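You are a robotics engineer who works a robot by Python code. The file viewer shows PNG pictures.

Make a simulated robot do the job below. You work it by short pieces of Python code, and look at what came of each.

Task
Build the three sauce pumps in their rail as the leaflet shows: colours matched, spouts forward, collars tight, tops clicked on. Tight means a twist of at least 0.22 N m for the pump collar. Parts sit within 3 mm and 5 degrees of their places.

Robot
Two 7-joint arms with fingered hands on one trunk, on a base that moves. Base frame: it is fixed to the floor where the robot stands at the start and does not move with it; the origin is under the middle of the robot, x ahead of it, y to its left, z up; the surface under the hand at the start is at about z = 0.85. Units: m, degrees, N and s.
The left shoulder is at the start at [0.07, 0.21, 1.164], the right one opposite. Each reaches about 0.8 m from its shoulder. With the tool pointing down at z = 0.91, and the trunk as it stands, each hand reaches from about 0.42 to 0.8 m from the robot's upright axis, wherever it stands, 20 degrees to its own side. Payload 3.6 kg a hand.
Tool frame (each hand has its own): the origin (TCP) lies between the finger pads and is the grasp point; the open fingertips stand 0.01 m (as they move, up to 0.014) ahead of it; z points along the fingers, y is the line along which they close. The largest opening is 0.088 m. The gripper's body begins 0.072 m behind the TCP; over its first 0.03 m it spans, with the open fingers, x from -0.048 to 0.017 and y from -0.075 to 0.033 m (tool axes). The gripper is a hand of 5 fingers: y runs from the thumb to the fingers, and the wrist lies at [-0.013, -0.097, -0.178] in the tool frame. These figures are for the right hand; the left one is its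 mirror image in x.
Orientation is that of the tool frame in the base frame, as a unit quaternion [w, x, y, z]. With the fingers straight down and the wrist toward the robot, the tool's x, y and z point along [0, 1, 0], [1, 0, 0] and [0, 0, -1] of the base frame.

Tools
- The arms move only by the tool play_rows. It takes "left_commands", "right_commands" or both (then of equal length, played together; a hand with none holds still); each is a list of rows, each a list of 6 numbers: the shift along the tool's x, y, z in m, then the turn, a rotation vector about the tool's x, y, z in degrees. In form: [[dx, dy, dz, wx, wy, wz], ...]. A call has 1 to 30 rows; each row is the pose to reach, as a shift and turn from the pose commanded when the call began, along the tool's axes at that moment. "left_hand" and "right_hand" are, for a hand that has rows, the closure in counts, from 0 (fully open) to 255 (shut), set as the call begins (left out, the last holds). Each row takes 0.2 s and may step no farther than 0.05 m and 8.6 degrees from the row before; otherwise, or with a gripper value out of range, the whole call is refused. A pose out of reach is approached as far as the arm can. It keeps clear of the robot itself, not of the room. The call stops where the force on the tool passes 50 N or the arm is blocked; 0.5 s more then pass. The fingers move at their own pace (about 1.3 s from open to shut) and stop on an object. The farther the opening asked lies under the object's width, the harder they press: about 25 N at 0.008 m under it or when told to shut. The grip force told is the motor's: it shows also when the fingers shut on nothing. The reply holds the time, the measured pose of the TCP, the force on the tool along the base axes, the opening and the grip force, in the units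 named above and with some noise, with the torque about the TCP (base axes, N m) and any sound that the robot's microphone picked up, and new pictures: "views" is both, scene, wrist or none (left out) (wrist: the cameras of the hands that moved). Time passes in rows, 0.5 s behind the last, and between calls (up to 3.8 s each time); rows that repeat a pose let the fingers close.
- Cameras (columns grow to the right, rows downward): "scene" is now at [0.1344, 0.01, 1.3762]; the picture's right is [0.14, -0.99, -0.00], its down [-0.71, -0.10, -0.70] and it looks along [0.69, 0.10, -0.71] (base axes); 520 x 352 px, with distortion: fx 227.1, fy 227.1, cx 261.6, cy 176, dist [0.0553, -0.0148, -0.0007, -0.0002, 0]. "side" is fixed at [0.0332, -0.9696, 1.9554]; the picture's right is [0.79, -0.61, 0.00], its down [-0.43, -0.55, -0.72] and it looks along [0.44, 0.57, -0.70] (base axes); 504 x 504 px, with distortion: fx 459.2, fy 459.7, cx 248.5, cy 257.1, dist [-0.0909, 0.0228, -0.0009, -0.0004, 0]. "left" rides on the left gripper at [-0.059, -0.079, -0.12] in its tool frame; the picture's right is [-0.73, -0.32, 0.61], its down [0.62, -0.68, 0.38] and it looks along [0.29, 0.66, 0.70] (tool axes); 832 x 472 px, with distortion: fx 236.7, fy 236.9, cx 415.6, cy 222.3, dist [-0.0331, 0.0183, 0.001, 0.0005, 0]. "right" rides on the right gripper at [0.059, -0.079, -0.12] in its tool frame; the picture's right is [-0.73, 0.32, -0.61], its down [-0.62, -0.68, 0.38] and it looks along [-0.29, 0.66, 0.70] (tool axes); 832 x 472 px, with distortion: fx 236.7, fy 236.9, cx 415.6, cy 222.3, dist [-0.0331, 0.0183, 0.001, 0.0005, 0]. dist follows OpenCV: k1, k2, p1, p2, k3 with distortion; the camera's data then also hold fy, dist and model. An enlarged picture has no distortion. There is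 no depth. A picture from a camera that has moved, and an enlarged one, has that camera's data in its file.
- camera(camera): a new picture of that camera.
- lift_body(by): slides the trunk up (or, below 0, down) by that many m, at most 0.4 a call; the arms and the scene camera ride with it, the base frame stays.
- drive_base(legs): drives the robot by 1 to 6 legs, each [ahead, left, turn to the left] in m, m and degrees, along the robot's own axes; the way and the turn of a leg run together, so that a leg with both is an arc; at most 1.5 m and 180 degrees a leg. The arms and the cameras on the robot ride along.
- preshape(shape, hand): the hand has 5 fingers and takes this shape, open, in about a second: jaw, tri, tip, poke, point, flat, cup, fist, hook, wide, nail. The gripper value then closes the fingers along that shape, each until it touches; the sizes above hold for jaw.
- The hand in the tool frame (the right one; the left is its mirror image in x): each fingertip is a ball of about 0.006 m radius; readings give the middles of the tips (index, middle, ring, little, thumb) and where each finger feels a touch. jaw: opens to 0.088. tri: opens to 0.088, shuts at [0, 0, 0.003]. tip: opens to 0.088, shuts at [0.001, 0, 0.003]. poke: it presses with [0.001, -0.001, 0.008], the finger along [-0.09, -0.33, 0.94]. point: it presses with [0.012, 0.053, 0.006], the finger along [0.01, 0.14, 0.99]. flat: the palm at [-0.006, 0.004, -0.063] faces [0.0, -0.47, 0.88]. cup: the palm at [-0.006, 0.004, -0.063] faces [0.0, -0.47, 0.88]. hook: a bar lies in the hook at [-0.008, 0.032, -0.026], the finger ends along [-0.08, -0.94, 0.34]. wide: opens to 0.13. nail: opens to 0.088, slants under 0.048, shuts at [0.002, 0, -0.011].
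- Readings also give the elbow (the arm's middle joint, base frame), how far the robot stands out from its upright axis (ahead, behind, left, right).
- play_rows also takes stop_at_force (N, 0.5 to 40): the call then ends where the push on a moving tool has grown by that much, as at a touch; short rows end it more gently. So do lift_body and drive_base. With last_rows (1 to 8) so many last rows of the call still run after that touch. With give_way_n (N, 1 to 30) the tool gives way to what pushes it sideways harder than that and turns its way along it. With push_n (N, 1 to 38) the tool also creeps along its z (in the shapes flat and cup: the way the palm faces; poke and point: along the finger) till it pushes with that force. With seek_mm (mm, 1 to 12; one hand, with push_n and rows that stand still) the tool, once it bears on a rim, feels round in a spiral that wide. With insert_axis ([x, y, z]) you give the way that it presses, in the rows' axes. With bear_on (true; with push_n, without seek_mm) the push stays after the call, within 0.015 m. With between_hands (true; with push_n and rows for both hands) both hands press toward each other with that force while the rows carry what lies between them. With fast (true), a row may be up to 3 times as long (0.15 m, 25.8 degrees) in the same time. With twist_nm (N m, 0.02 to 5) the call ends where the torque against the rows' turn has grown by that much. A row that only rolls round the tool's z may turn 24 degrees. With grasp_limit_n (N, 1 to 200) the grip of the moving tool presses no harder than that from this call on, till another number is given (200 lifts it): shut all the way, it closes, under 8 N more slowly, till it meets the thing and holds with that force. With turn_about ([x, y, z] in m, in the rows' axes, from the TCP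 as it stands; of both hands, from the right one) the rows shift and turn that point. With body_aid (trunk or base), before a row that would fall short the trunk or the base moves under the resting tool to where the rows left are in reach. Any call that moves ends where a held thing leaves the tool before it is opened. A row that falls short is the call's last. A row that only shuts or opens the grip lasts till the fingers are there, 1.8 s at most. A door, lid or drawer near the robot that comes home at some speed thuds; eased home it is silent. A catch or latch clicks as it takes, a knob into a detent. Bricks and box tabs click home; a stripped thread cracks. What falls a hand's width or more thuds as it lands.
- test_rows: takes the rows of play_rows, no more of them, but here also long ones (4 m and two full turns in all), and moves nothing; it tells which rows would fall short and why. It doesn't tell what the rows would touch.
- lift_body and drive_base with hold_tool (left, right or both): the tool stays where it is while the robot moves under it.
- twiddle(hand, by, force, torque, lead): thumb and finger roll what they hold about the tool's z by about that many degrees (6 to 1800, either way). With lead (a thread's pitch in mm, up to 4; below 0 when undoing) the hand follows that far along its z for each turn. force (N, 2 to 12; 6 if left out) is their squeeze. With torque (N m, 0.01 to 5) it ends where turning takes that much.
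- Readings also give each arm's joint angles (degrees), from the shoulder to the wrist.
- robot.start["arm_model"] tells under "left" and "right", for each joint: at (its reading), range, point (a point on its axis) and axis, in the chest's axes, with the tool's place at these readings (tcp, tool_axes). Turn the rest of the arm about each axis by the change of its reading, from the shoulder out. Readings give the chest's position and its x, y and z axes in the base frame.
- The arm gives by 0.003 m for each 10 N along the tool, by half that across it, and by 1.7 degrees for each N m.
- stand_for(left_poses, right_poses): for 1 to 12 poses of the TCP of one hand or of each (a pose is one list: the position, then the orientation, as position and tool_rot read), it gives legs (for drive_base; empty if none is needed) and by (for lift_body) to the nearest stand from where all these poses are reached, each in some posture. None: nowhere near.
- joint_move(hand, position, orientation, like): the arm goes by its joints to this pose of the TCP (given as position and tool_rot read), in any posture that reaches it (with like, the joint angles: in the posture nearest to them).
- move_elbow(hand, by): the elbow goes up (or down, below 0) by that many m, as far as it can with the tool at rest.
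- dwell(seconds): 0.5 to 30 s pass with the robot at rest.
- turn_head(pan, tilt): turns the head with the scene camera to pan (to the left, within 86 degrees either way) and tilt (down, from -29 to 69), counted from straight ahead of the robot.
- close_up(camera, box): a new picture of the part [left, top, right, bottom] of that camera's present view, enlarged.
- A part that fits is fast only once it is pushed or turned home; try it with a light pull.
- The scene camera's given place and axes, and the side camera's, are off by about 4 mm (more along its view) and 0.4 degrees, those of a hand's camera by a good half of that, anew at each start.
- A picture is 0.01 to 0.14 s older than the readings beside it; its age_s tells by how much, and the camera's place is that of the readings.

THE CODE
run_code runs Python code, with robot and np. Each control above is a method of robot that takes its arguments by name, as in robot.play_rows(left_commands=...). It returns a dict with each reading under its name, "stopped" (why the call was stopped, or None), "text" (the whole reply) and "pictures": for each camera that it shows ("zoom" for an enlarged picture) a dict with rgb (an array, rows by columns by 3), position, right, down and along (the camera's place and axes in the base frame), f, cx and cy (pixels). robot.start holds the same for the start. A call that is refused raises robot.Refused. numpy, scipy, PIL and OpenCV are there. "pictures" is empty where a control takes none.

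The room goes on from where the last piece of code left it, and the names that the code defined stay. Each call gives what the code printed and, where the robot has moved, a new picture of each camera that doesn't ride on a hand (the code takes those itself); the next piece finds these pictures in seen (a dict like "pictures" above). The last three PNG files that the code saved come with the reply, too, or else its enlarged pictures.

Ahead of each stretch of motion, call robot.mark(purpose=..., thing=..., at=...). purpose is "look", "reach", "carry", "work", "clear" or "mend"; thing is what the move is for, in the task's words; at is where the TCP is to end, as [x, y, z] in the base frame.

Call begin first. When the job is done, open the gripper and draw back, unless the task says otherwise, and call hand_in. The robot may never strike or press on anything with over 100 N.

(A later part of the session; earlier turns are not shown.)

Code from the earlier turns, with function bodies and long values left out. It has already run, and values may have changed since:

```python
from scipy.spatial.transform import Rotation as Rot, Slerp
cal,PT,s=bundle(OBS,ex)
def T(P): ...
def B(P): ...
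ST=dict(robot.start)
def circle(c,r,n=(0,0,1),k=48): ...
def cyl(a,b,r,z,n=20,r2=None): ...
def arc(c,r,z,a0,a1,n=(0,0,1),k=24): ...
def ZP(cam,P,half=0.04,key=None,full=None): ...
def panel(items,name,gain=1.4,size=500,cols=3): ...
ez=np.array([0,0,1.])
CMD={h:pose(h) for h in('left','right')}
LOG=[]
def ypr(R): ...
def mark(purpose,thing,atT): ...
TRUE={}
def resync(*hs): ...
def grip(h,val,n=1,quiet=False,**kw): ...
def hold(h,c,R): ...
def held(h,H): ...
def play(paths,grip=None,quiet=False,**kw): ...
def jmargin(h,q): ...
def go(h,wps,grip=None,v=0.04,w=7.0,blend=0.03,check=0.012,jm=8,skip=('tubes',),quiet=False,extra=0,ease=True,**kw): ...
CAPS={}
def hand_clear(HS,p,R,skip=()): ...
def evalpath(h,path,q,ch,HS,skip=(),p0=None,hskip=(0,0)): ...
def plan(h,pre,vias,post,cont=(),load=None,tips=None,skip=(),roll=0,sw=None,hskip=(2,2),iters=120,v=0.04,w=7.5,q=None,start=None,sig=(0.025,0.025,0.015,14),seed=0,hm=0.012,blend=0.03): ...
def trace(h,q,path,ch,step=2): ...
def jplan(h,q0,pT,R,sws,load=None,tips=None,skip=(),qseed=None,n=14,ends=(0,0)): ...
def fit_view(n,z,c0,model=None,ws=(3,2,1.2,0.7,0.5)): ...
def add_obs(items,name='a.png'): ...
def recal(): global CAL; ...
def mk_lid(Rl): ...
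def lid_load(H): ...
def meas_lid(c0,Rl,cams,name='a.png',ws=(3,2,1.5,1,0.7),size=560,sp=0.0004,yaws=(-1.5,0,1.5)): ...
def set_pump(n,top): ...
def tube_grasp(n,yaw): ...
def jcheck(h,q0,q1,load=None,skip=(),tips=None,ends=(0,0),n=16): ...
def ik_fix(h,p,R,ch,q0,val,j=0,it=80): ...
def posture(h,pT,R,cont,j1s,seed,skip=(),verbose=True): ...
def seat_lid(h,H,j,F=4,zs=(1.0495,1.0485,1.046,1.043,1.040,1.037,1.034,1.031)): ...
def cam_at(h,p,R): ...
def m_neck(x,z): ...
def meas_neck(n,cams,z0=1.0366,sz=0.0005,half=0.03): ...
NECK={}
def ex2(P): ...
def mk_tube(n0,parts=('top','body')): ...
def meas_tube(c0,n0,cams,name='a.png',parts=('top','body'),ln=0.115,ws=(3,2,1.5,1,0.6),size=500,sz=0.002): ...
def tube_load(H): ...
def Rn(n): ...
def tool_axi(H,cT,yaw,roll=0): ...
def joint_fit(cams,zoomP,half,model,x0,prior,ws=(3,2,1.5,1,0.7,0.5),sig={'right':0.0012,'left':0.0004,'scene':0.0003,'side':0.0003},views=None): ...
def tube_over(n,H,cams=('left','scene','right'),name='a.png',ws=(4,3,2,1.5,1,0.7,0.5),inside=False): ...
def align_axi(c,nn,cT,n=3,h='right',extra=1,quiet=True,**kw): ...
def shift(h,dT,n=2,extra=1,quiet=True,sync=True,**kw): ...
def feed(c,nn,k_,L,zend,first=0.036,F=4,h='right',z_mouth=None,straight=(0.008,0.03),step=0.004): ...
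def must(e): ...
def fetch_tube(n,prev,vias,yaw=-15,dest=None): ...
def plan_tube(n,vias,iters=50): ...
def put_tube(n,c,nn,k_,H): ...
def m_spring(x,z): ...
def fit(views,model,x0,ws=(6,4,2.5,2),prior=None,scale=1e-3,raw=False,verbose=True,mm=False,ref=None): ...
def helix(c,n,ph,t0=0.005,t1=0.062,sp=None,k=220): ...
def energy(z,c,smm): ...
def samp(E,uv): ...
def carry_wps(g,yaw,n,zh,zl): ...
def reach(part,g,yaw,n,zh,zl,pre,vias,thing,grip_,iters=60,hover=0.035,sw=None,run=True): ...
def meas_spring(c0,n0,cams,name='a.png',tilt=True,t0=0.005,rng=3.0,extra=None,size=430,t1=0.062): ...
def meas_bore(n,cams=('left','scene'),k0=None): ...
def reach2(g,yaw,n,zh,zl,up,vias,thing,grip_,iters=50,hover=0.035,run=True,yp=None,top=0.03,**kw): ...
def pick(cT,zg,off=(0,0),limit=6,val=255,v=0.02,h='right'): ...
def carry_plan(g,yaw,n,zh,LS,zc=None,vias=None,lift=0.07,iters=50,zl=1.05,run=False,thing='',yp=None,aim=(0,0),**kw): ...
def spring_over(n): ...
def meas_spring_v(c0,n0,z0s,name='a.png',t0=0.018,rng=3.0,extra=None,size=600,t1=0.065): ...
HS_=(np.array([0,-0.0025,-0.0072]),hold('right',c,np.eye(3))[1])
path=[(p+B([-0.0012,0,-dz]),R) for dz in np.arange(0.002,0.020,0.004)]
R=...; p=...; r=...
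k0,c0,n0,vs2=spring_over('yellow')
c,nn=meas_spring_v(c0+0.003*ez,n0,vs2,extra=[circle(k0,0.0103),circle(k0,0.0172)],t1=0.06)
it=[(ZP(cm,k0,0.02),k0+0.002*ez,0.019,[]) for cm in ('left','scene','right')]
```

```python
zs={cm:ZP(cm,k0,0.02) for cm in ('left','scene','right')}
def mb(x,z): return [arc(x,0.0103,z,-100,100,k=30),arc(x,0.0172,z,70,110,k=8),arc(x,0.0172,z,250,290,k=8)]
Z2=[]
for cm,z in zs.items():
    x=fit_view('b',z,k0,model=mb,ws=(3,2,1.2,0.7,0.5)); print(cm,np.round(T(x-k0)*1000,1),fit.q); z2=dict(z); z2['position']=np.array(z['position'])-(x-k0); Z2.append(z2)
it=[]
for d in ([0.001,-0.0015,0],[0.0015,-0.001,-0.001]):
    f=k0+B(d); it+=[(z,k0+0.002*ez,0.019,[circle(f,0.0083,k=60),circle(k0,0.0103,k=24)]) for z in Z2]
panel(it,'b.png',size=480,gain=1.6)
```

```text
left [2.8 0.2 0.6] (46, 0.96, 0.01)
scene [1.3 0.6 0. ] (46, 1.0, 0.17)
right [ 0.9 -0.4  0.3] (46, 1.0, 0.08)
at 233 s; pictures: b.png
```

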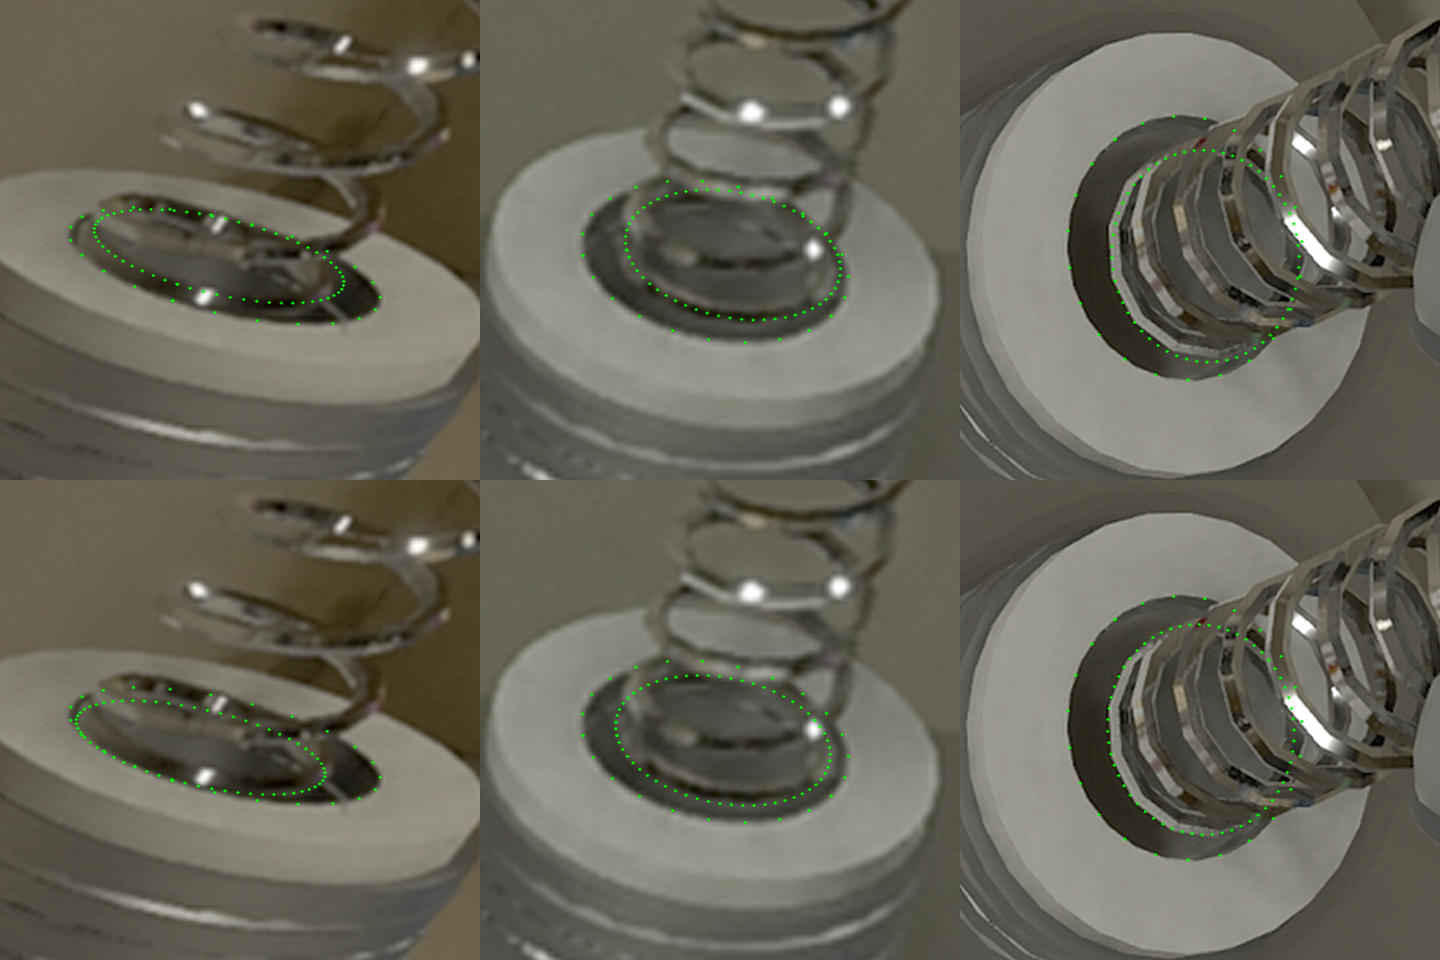

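```python
resync('right'); p,R=CMD['right']; d=np.array([-0.002,0.0018])
path=[(p+B([*d,0.0008]),R),(p+B([*d,0.0]),R)]+[(p+B([*d,-dz]),R) for dz in np.arange(0.003,0.016,0.004)]
r=play({'right':path},stop_at_force=3.5)
if not r['stopped']:
    p,R=CMD['right']; r=go('right',[(np.r_[T(p)[:2]+[0,0.0007],1.053],R)],v=0.02,check=0.0,skip=tuple(CAPS))
it=[(ZP(cm,k0+0.012*ez,0.04),k0+0.012*ez,0.04,[]) for cm in ('left','scene','right')]
panel(it,'a.png',size=400,gain=1.6)
```

```text
t 234.7 stopped None chest [ 0.2417 -0.15    1.193 ] {'right_touch': [[0.0049, 0.0056, 0.0024], [-0.0052, 0.004, 0.003], None, None, [0.0002, -0.0103, 0.0023]], 'stops so far': 1}
  right T [ 0.8619 -0.2688  1.0809] ypr [24.8 -0.   0.3] cmd-true [ 0.9 -1.6 -1.8] F [-0.4 -0.1  0.3] M [ 0.    0.   -0.01] w 0.0098 grip 5.9
     q [104  36 -98  86  84 -57  29] sw -82 elbow [ 0.5624 -0.5233  1.2524] [(0.053, 'led', 'link4'), (0.065, 'shelf', 'link4')]
  sim right rows 3 worst (0.06, 'led', 'link4', 0) jmargin 24.9 J6 minJ2 36 err 0.0 end q [ 101   36 -100   86   82  -54   30] sw -82 elbow [ 0.5663 -0.52    1.2399]
t 235.8 stopped None chest [ 0.2416 -0.1501  1.193 ] {'right_touch': [[0.0051, 0.0059, 0.0033], [-0.0052, 0.0039, 0.0033], None, None, [-0.001, -0.0094, 0.0021]], 'stops so far': 1}
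  right T [ 0.8621 -0.2695  1.054 ] ypr [24.7  0.1  0.3] cmd-true [ 0.6 -0.2 -1. ] F [-0.5  0.8 -1.4] M [-0.    0.03 -0.02] w 0.0098 grip 6.4
     q [101  37 -99  87  81 -55  30] sw -82 elbow [ 0.5645 -0.5244  1.2387] [(0.048, 'parts', 'knuck'), (0.07, 'led', 'link4')]
at 236 s; pictures: scene, side, a.png
```

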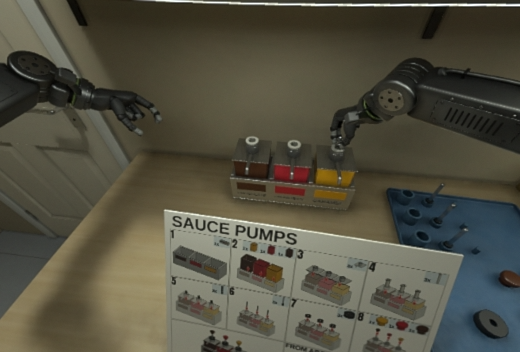

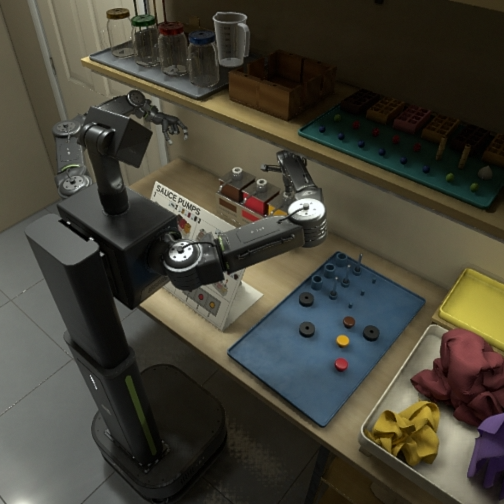

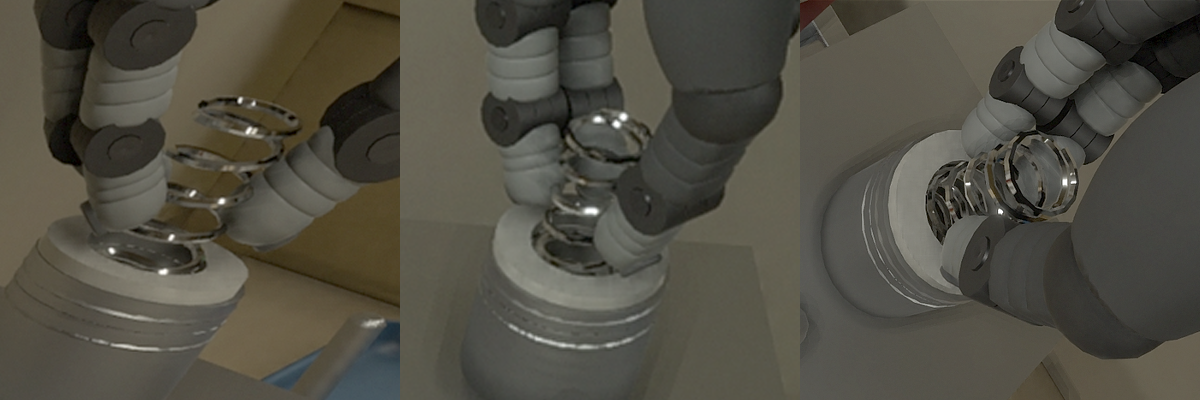

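```python
mark('clear','spring in the caramel pump',T(CMD['right'][0])); r=grip('right',165,quiet=True)
it=[(ZP(cm,k0+0.012*ez,0.04),k0+0.012*ez,0.04,[]) for cm in ('left','scene','right')]
panel(it,'a.png',size=400,gain=1.6)
g=np.r_[T(PT['p1'])[:2]+[-0.001,0.001],0.920]
PR,e=reach2(g,10,'brown',1.111,1.06,0.022,[[0.82,-0.37,1.06,21],[0.76,-0.48,1.02,14]],'plunger',165,run=False,hover=0.040,top=0.025)
for p,R in PR: print(T(p),np.round(ypr(R),1))
```

```text
plan right rows 12 arm (0.028, 'led', 'link4', 14) hand (0.014, 'p1') jm 14 J6 minJ2 1 err 0.0 dq 8 end sw 83 [  95   87 -106  108   77  -44   17] vias [[0.809, -0.415, 1.026, 17.84], [0.784, -0.479, 0.996, 22.366]]
[ 0.8609 -0.2729  1.0677] [24.5  0.1  0.3]
[ 0.8513 -0.2992  1.0658] [23.3  0.1  0.2]
[ 0.8396 -0.3315  1.0548] [21.7  0.1  0.2]
[ 0.8278 -0.3638  1.0438] [20.2  0.   0.1]
[ 0.816  -0.3961  1.0328] [18.7  0.   0. ]
[ 0.8041 -0.4277  1.0202] [18.8  0.   0. ]
[ 0.7921 -0.4585  1.0055] [20.9  0.   0. ]
[ 0.7763 -0.4884  0.9948] [20.7  0.   0. ]
[ 0.7541 -0.5168  0.9906] [16.3  0.   0. ]
[ 0.732  -0.5448  0.9862] [11.9  0.   0. ]
[ 0.7231 -0.556   0.9719] [10.1  0.   0. ]
[ 0.7226 -0.5566  0.96  ] [10.  0.  0.]
at 238 s; pictures: scene, side, a.png
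```

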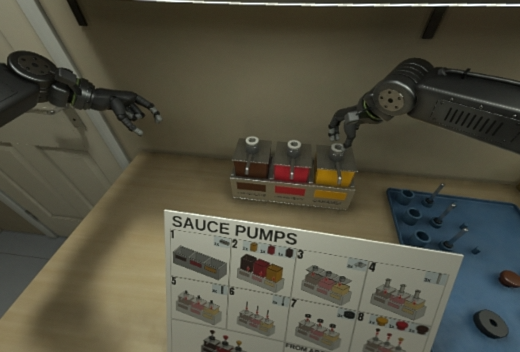

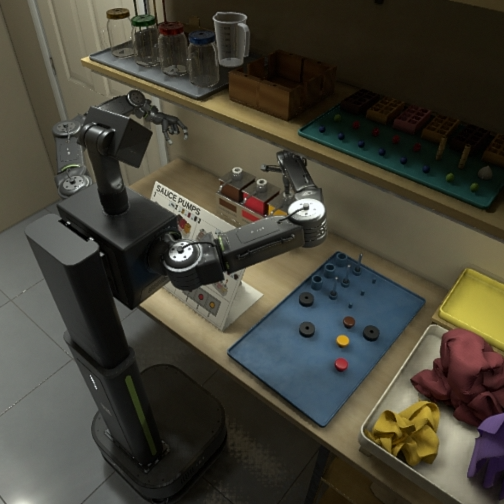

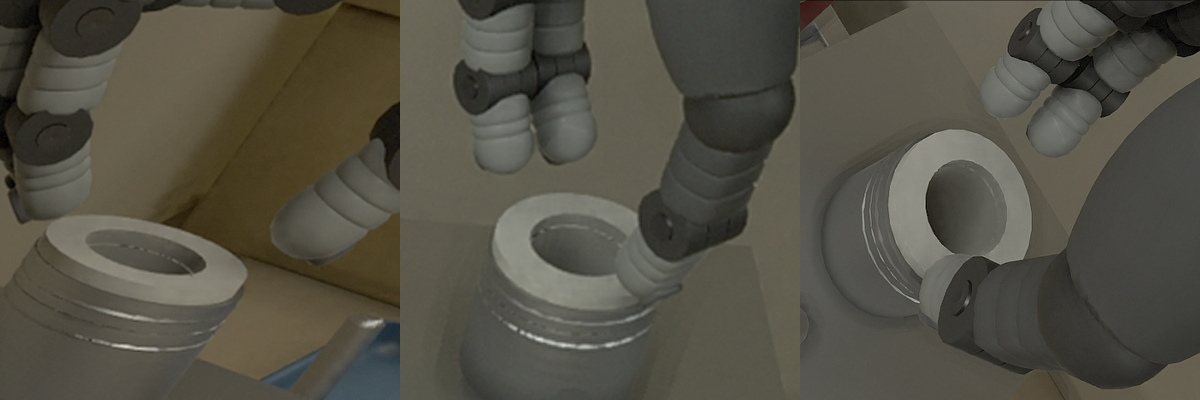

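```python
PR,e=reach2(g,10,'brown',1.111,1.06,0.022,[[0.812,-0.41,1.032,19],[0.77,-0.49,0.999,14.5]],'plunger for the chocolate pump',165,run=True,hover=0.040,top=0.025,iters=0)
PL=dict(L=0.085,r=0.0044,rp=0.009,hp=0.018)
def m_pl(c,n,z,t0=0.003,t1=0.062):
    return cyl(c-t0*n,c-t1*n,PL['r'],z,26)
z=ZP('right',PT['p1']-0.04*ez,0.06); z2=ZP('scene',PT['p1']-0.04*ez,0.06); z3=ZP('side',PT['p1']-0.04*ez,0.06)
panel([(v,PT['p1']-0.04*ez,0.055,(lambda zc:m_pl(PT['p1'],ez,zc)+[circle(PT['p1'],0.0044,k=12),circle(PT['p1']-0.067*ez,0.009,k=20)])) for v in (z,z2,z3)],'a.png',size=500,gain=1.6)
```

```text
plan right rows 11 arm (0.027, 'led', 'link4', 14) hand (0.014, 'p1') jm 14 J6 minJ2 1 err 0.0 dq 6 end sw 83 [  96   87 -106  108   77  -44   17] vias [[0.812, -0.41, 1.032, 19.0], [0.77, -0.49, 0.999, 14.5]]
t 241.3 stopped None chest [ 0.2405 -0.1516  1.1932] {'stops so far': 1}
  right T [ 0.7244 -0.5539  0.9591] ypr [10.5  0.2 -0.3] cmd-true [-1.8 -2.8  0.9] F [ 0.6  0.4 -0.2] M [ 0.01  0.03 -0.04] w 0.0306 grip 0.1
     q [  95   86 -106  109   77  -44   17] sw -83 elbow [ 0.3536 -0.6675  1.19  ] [(0.048, 'parts', 'knuck'), (0.127, 'leaf', 'cam')]
at 241 s; pictures: scene, side, a.png
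```

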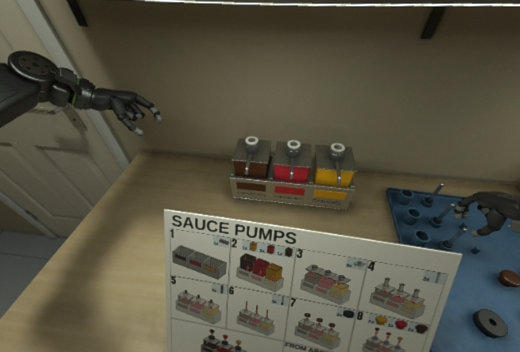

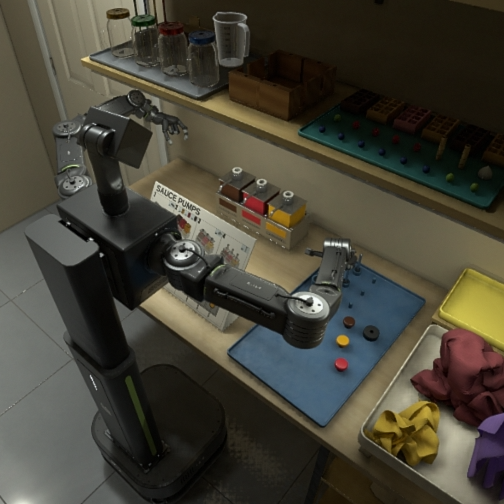

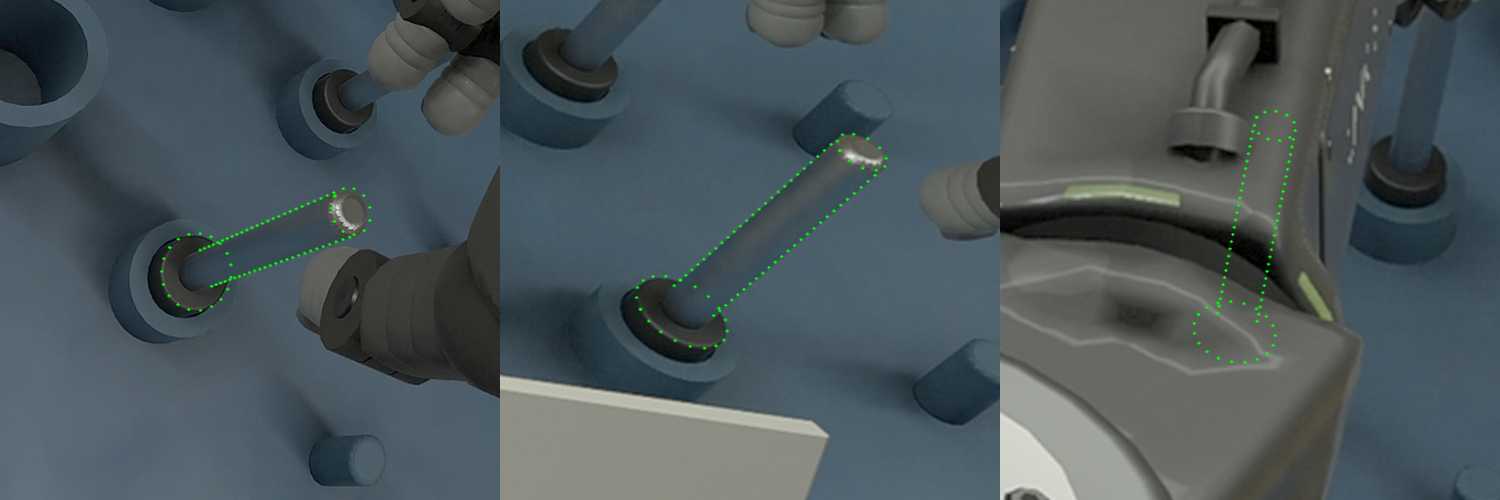

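```python
r=pick(T(PT['p1']),0.920,off=(0,0),limit=5); CAPS.pop('p1')
print(ST['right_fingertips'])
z=ZP('right',PT['p1']-0.04*ez,0.06); z2=ZP('scene',PT['p1']-0.04*ez,0.06)
panel([(v,PT['p1']-0.04*ez,0.055,(lambda zc:m_pl(PT['p1'],ez,zc)+[circle(PT['p1'],0.0044,k=12),circle(PT['p1']-0.067*ez,0.009,k=20)])) for v in (z,z2)],'a.png',size=600,gain=1.6)
```

```text
t 244.7 stopped None chest [ 0.2406 -0.1515  1.1932] {'left_mean force': [0.08, -0.1, 0.08], 'right_mean force': [-0.05, -0.07, -0.02], 'right_touch': [[0.0046, 0.0041, 0.0041], [-0.0028, 0.0008, 0.0026], None, None, [0.0002, -0.0033, 0.0031]], 'stops so far': 1}
  right T [ 0.7243 -0.5593  0.9195] ypr [10.4  0.3 -0.2] cmd-true [-0.7  1.6  0.5] F [-0.1 -0.2 -0.8] M [-0.01 -0.05 -0.03] w 0.0 grip 4.9
     q [  90   85 -108  106   74  -37   18] sw -79 elbow [ 0.3592 -0.6637  1.1839] [(0.012, 'parts', 'knuck'), (0.093, 'table', 'knuck')]
[[0.0082, 0.0065, 0.004], [-0.0075, 0.0016, 0.0033], [-0.0209, -0.0069, -0.0508], [-0.0299, -0.0069, -0.0562], [-0.0002, -0.0082, 0.0024]]
at 245 s; pictures: scene, side, a.png
```

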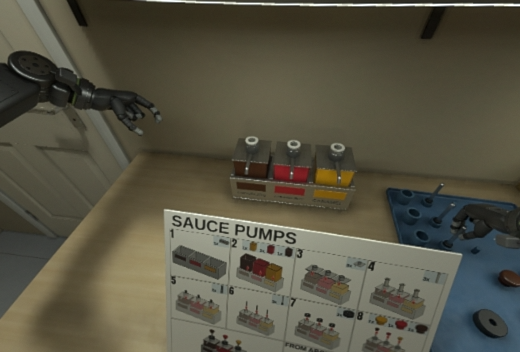

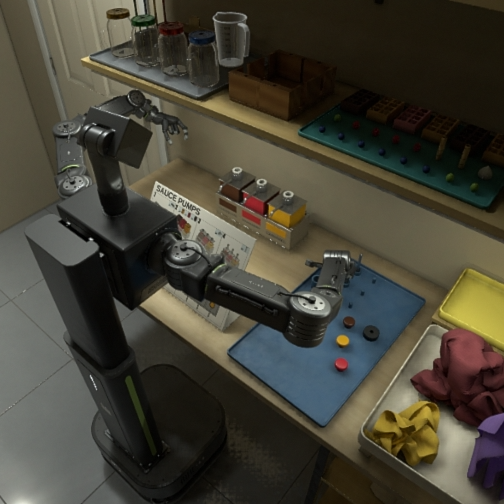

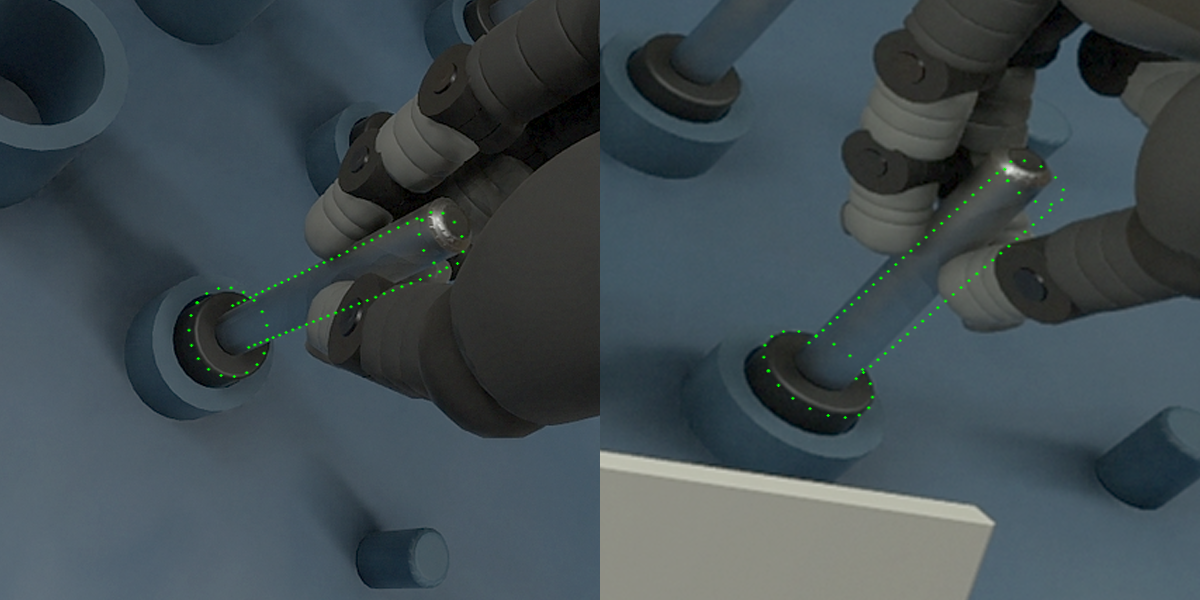

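```python
p,R=TRUE['right']; g=T(p)
HP_=(np.array([0.0012,0.001,-0.0225]),R.T@np.eye(3))
LP=[(np.array([0.001,0.001,z]),0.005) for z in (0.015,0.025,0.035)]+[(np.array([0.001,0.001,0.054]),0.010)]
PR,e=carry_plan(g,10.4,'brown',1.112,LP,aim=(-0.004,0.001),run=True,thing='plunger into the chocolate pump',zc=1.116,zl=1.06)
k0,c0,n0,vs2=(HS_:=HP_) and spring_over('brown')
panel([(v,c0-0.06*ez,0.045,(lambda zc:m_pl(c0,n0,zc,0.035)+[circle(c0-0.067*n0,0.009,k=20),circle(c0-0.085*n0,0.009,k=20),circle(k0,0.0103,k=24)])) for v in vs2+[ZP('right',c0-0.06*ez,0.05)]],'a.png',size=500,gain=1.6)
```

```text
plan right rows 18 arm (0.03, 'led', 'link4', 15) hand (0.013, 'spyellow1') jm 17 J6 minJ2 0 err 0.0 dq 9 end sw 80 [104   0 -94  59  82 -63  39] vias [[0.706, -0.507, 1.03, 15.707], [0.763, -0.345, 1.094, 29.445]]
t 248.9 stopped None chest [ 0.2421 -0.1491  1.1924] {'right_touch': [[0.0052, 0.0042, 0.003], [-0.003, 0.0007, 0.0015], None, None, [0.0013, -0.0016, 0.0022]], 'stops so far': 1}
  right T [ 0.8624 -0.0457  1.1083] ypr [24.8 -0.4  0.3] cmd-true [-1.5 -0.5  3.7] F [-0.5  0.   0. ] M [ 0.02 -0.    0.03] w 0.0001 grip 5.1
     q [105   0 -95  60  83 -63  40] sw -78 elbow [ 0.6009 -0.3346  1.2678] [(0.032, 'led', 'link4'), (0.039, 'shelf', 'wrist')]
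  bore left [ 0.9  0.6 -0.5] (55, 0.98, 0.03)
  bore scene [ 0.5  0.4 -0.4] (51, 1.0, 0.21)
at 249 s; pictures: scene, side, a.png
```

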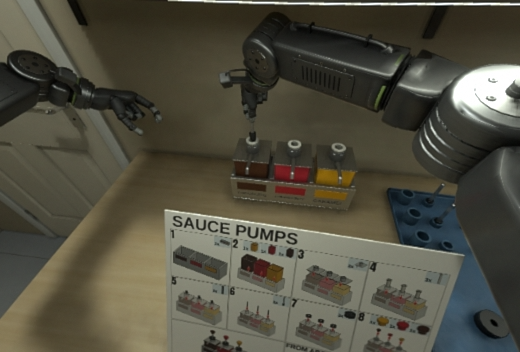

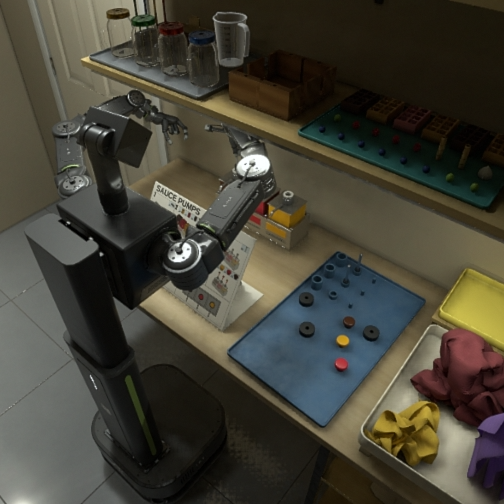

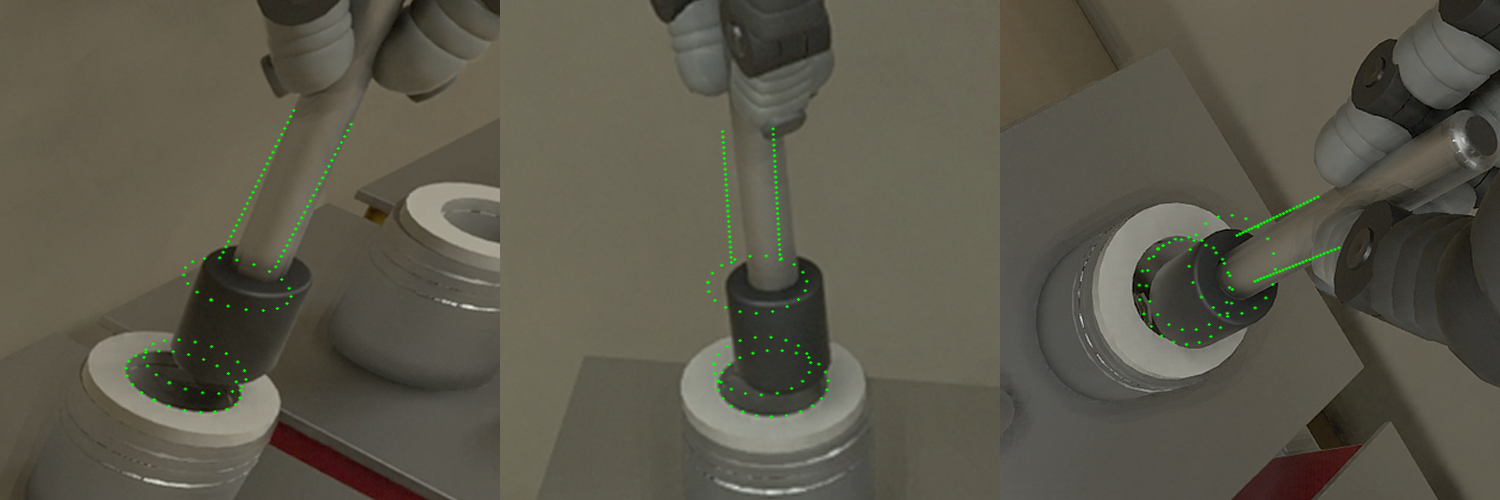

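```python
def bore_views(n,ctr,half=0.05,cams=('left','scene','right'),verbose=True):
    k0=B(np.r_[NECK[n][:2]+[-0.0005,0.0005],1.0408]); out=[]
    def mb(x,z): return [arc(x,0.0103,z,-95,95,k=30),arc(x,0.0172,z,60,125,k=12),arc(x,0.0172,z,235,300,k=12)]
    for cm in cams:
        z=ZP(cm,ctr,half); x=fit_view('b',z,k0,model=mb,ws=(3,2,1.2,0.7,0.5)); z2=dict(z); z2['position']=np.array(z['position'])-(x-k0); out.append(z2)
        if verbose: print('  bore',cm,np.round(T(x-k0)*1000,1),fit.q)
    return k0,out
def plunger_over(n,H,name='a.png',d0=(0,0,0),cams=('left','scene','right'),ws=(4,3,2,1.2,0.7,0.5),free_r=False):
    c0,Rh=held('right',H); n0=Rh[:,2]; pt0=c0-0.067*n0+B(d0)
    k0,vs=bore_views(n,pt0,0.04,cams)
    def X(x): return x[:3],Rot.from_rotvec([x[3]*10,x[4]*10,0]).as_matrix()@n0
    def m(x,z):
        pt,nn=X(x); rp=x[5]
        return cyl(pt+0.004*nn,pt+(0.030 if z['cam']!='right' else 0.022)*nn,x[6],z,16)+cyl(pt-0.002*nn,pt-0.015*nn,rp,z,14)+[arc(pt-0.0004*nn,rp-0.0003,z,105,135,nn,6),arc(pt-0.0004*nn,rp-0.0003,z,225,255,nn,6),arc(pt-x[7]*nn,rp-0.0005,z,-60,60,nn,16),arc(pt,x[6],z,-70,70,nn,8)]
    x=fit(vs,m,np.r_[pt0,0,0,PL['rp'],PL['r'],PL['hp']],ws=ws,mm=True,verbose=False,prior=lambda x:np.r_[(x[5]-PL['rp'])/(0.001 if free_r else 0.00005),(x[6]-PL['r'])/(0.001 if free_r else 0.00005),(x[7]-PL['hp'])/(0.002 if free_r else 0.0001),x[3:5]/0.008])
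    pt,nn=X(x); foot=pt-x[7]*nn
    print('piston top',T(pt),'axis',np.round(np.degrees(T(nn)[:2]),2),'foot-bore',np.round(T(foot-k0)*1000,2),'dims',np.round(x[5:]*1000,2),fit.q)
    if name: panel([(z,pt-0.005*ez,0.036,(lambda zc:m(x,zc)+[circle(k0,0.0103,k=24)])) for z in vs],name,size=500,gain=1.7)
    return pt,nn,k0,x
pt,nn,k0,x=plunger_over('brown',HP_,d0=(-0.002,-0.003,0),free_r=True)
```

```text
bore left [ 0.4  0.4 -0.2] (53, 1.0, 0.03)
  bore scene [ 0.3  0.2 -0.4] (54, 1.0, 0.21)
  bore right [-1.   1.  -0.6] (52, 0.98, 0.07)
piston top [ 0.8623 -0.0481  1.0662] axis [3.1  4.39] foot-bore [-3.43 -3.17  1.59] dims [ 8.83  4.47 23.93] (276, 0.96, 0.21)
at 249 s; pictures: a.png
```

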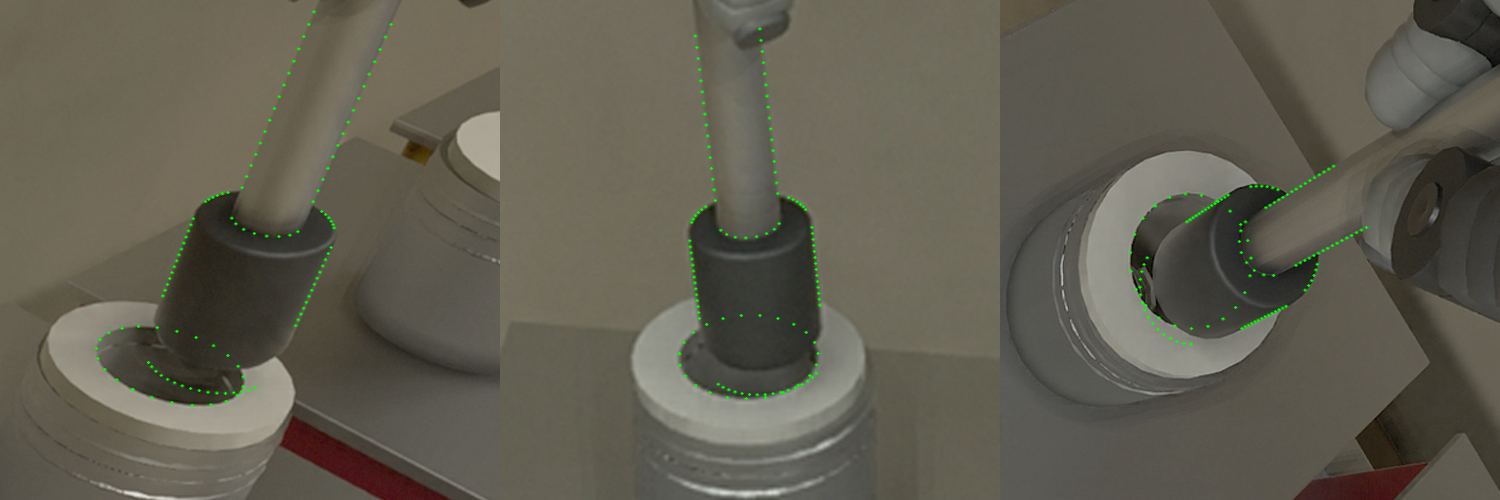

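```python
PL.update(rp=0.0088,r=0.00447,hp=0.018)
foot=pt-0.018*nn
HP_=hold('right',pt+0.067*nn,Rn(nn))
r=align_axi(foot,nn,T(k0)+[0.0005,0,0.0045],n=3,quiet=False)
pt,nn,k0,x=plunger_over('brown',HP_,ws=(2.5,2,1.2,0.7,0.5))
```

```text
t 251.0 stopped None chest [ 0.2421 -0.149   1.1924] {'right_touch': [[0.005, 0.0039, 0.0028], [-0.0032, 0.0006, 0.002], None, None, [0.0007, -0.0017, 0.0026]], 'stops so far': 1}
  right T [ 0.8631 -0.0491  1.1081] ypr [24.9  2.5 -4.5] cmd-true [-0.3  1.5 -2.7] F [ 0.8  1.2 -0.8] M [ 0.01  0.03 -0.01] w 0.0001 grip 4.6
     q [104   5 -95  68  78 -58  46] sw -79 elbow [ 0.6037 -0.3608  1.2638] [(0.038, 'led', 'link4'), (0.05, 'shelf', 'wrist')]
  bore left [ 0.3  0.5 -0.2] (53, 1.0, 0.03)
  bore scene [ 0.3  0.4 -0.4] (54, 1.0, 0.11)
  bore right [-0.5  0.2  0.4] (54, 1.0, 0.09)
piston top [ 0.8647 -0.0475  1.0646] axis [ 0.86 -0.02] foot-bore [-0.02 -0.78  5.7 ] dims [ 8.88  4.45 18.09] (260, 0.95, 0.24)
at 251 s; pictures: scene, side, a.png
```

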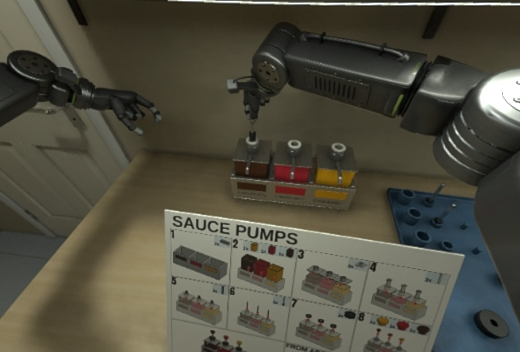

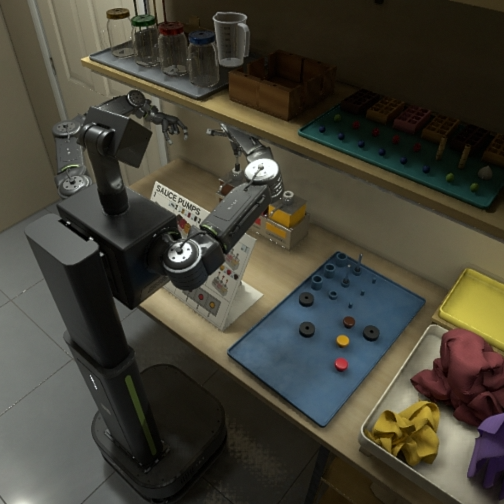

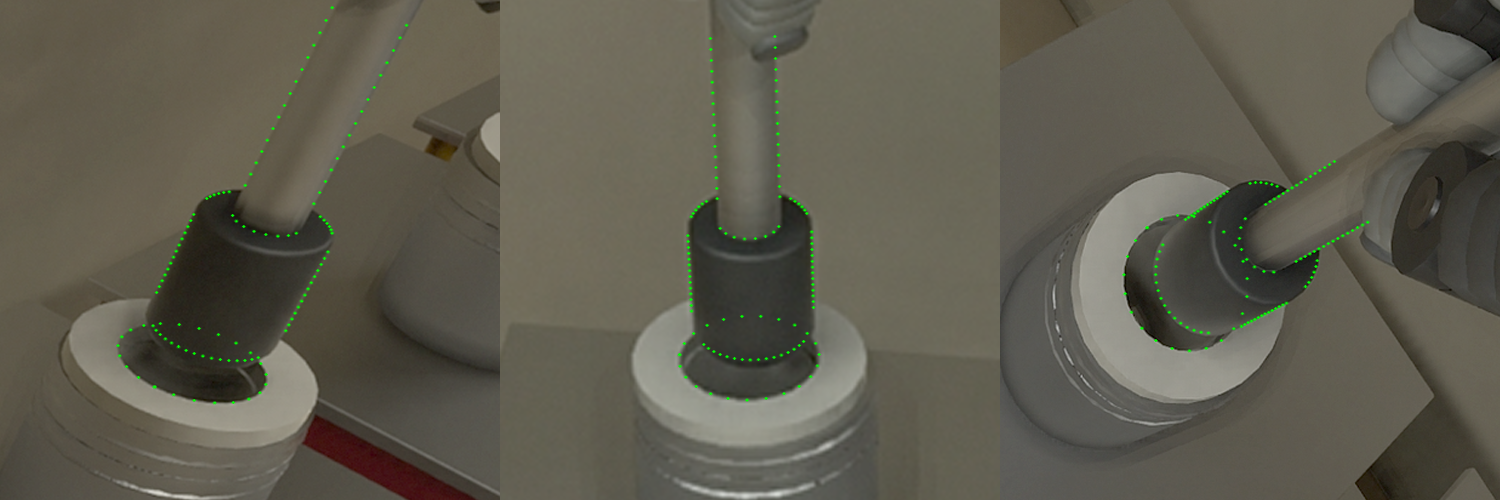

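```python
def feed2(c,nn,k_,L,zend,F=2.5,step=0.005,lead=(0,0),**kw):
    resync('right'); p,R=CMD['right']; foot=T(c-L*nn); gap=foot[2]-k_[2]; d0=k_[:2]-foot[:2]+lead
    gp=T(c-nn*(c[2]-p[2])/nn[2]); d1=k_[:2]-gp[:2]+lead; tot=T(p)[2]-zend; path=[]
    for dz in np.r_[gap*0.3,gap*0.7,np.linspace(gap+0.001,tot,int(np.ceil((tot-gap)/step))+1)]:
        t=np.clip((dz-gap-0.004)/0.016,0,1); path.append((p+B(np.r_[d0*(1-t)+d1*t,-dz]),R))
    return play({'right':path},stop_at_force=F,**kw)
HP_=hold('right',pt+0.067*nn,Rn(nn))
r=feed2(pt,nn,T(k0),0.018,1.056,F=2.5)
it=[(ZP(cm,k0+0.02*ez,0.045),k0+0.02*ez,0.045,[]) for cm in ('left','scene','right')]
panel(it,'a.png',size=450,gain=1.6); print(T(held('right',HP_)[0]))
```

```text
t 253.9 stopped stopped in row 12 (right hand): the force on the tool changed by as much as was asked; the commanded pose now lies on the row's line, as far along as the tool got chest [ 0.2423 -0.1495  1.1946] {'right_touch': [[0.0047, 0.0056, 0.0028], [-0.0029, 0.0021, 0.0022], None, None, [0.001, -0.0015, 0.002]], 'stops so far': 1, 'stopped in row 12 (right hand)': "the force on the tool changed by as much as was asked; the commanded pose now lies on the row's line, as far along as the tool got"}
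  right T [ 0.8615 -0.0493  1.0697] ypr [24.8  2.6 -4.4] cmd-true [0. 0. 0.] F [ 0.1 -0.  -0.3] M [ 0.02  0.03 -0.01] w 0.0005 grip 5.0
     q [101   5 -98  70  74 -55  49] sw -78 elbow [ 0.6078 -0.3625  1.2498] [(0.059, 'led', 'elbow'), (0.063, 'parts', 'knuck')]
[ 0.8641 -0.0477  1.0932]
at 254 s; pictures: scene, side, a.png
```

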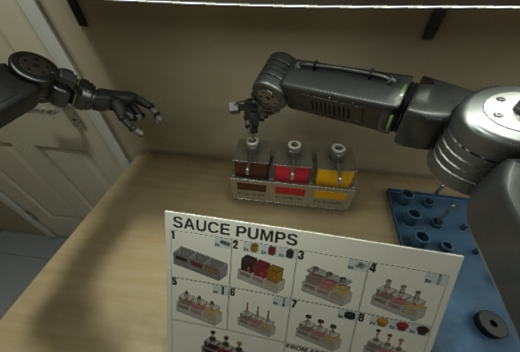

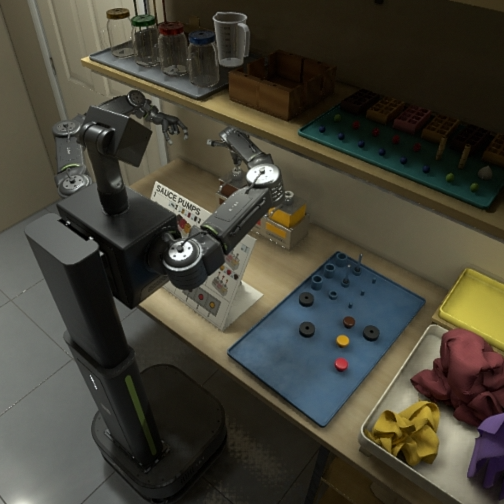

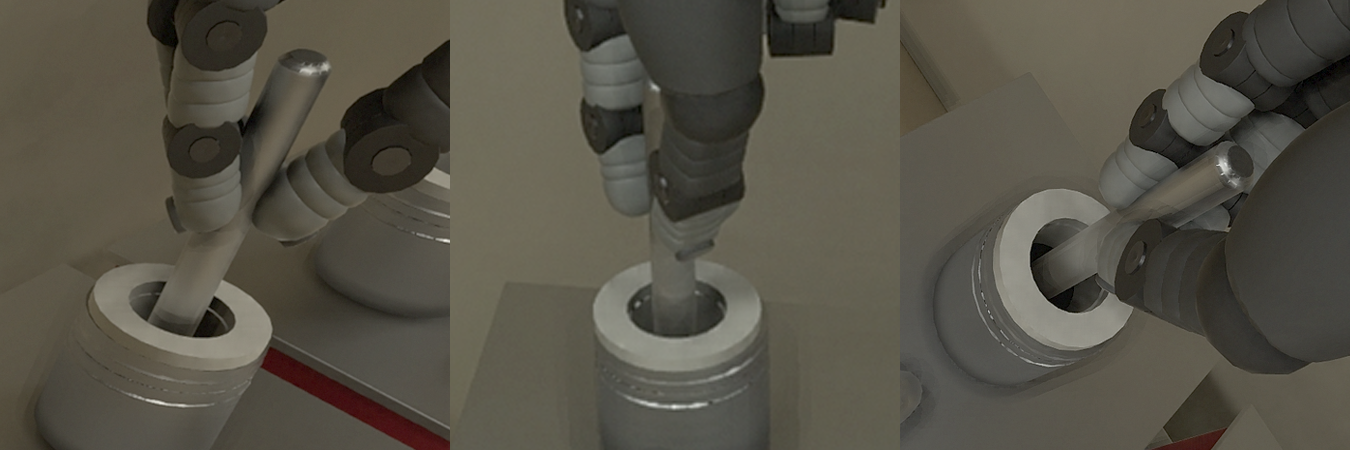

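```python
def meas_rod(n,top0,tilt0=(0,0),cams=('left','scene'),name='a.png',tlo=0.004,thi=None,ws=(4,3,2,1.2,0.7,0.5),zf=None):
    top0=B(top0); k0,vs=bore_views(n,(top0+B(np.r_[NECK[n][:2],1.04]))/2,0.045,cams,verbose=False); thi=thi or top0[2]-1.047
    def X(x): return x[:3],Rot.from_rotvec([x[3]*10,x[4]*10,0]).as_matrix()@ez
    def m(x,z):
        c,nn=X(x); return cyl(c-tlo*nn,c-thi*nn,PL['r'],z,20)+[arc(c-0.0003*nn,PL['r']-0.0005,z,120,240,nn,14)]
    x=fit(vs,m,np.r_[top0,np.array(tilt0)/573.],ws=ws,mm=True,verbose=False,prior=lambda x:x[3:5]/0.02); c,nn=X(x)
    print(n,'rod top',T(c),'vs bore',np.round(T(c-k0)*1000,1),'tilt',np.round(np.degrees(T(nn)[:2]),2),fit.q)
    if name: panel([(z,(c+k0)/2,0.045,(lambda zc:m(x,zc)+[circle(k0,0.0103,k=24)])) for z in vs],name,size=500,gain=1.7)
    return c,nn
c1,n1=meas_rod('brown',[0.8641,-0.0477,1.096],cams=('left','right'),name='b.png')
mark('clear','plunger in the chocolate pump',T(CMD['right'][0])); r=grip('right',165)
c2,n2=meas_rod('brown',T(c1),cams=('left','scene','right'),name='a.png')
```

```text
brown rod top [ 0.8649 -0.046   1.0956] vs bore [ 0.5  0.7 54.8] tilt [0.36 0.25] (94, 0.93, 0.2)
t 255.6 stopped None chest [ 0.2419 -0.1496  1.1947] {'left_mean force': [0.05, 0.1, -0.15], 'right_mean force': [0.03, -0.12, -0.02], 'stops so far': 1}
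  right T [ 0.8619 -0.0472  1.0712] ypr [24.9  2.5 -4.5] cmd-true [-0.4 -2.1 -1.5] F [-0.6  0.6  0. ] M [ 0.    0.   -0.01] w 0.0307 grip 0.1
     q [101   5 -98  70  74 -55  49] sw -78 elbow [ 0.6078 -0.3625  1.2498] [(0.059, 'led', 'elbow'), (0.064, 'parts', 'knuck')]
brown rod top [ 0.8637 -0.0472  1.0955] vs bore [-0.7 -0.5 54.7] tilt [-0.19  0.09] (140, 0.94, 0.17)
at 256 s; pictures: scene, side, b.png, a.png
```

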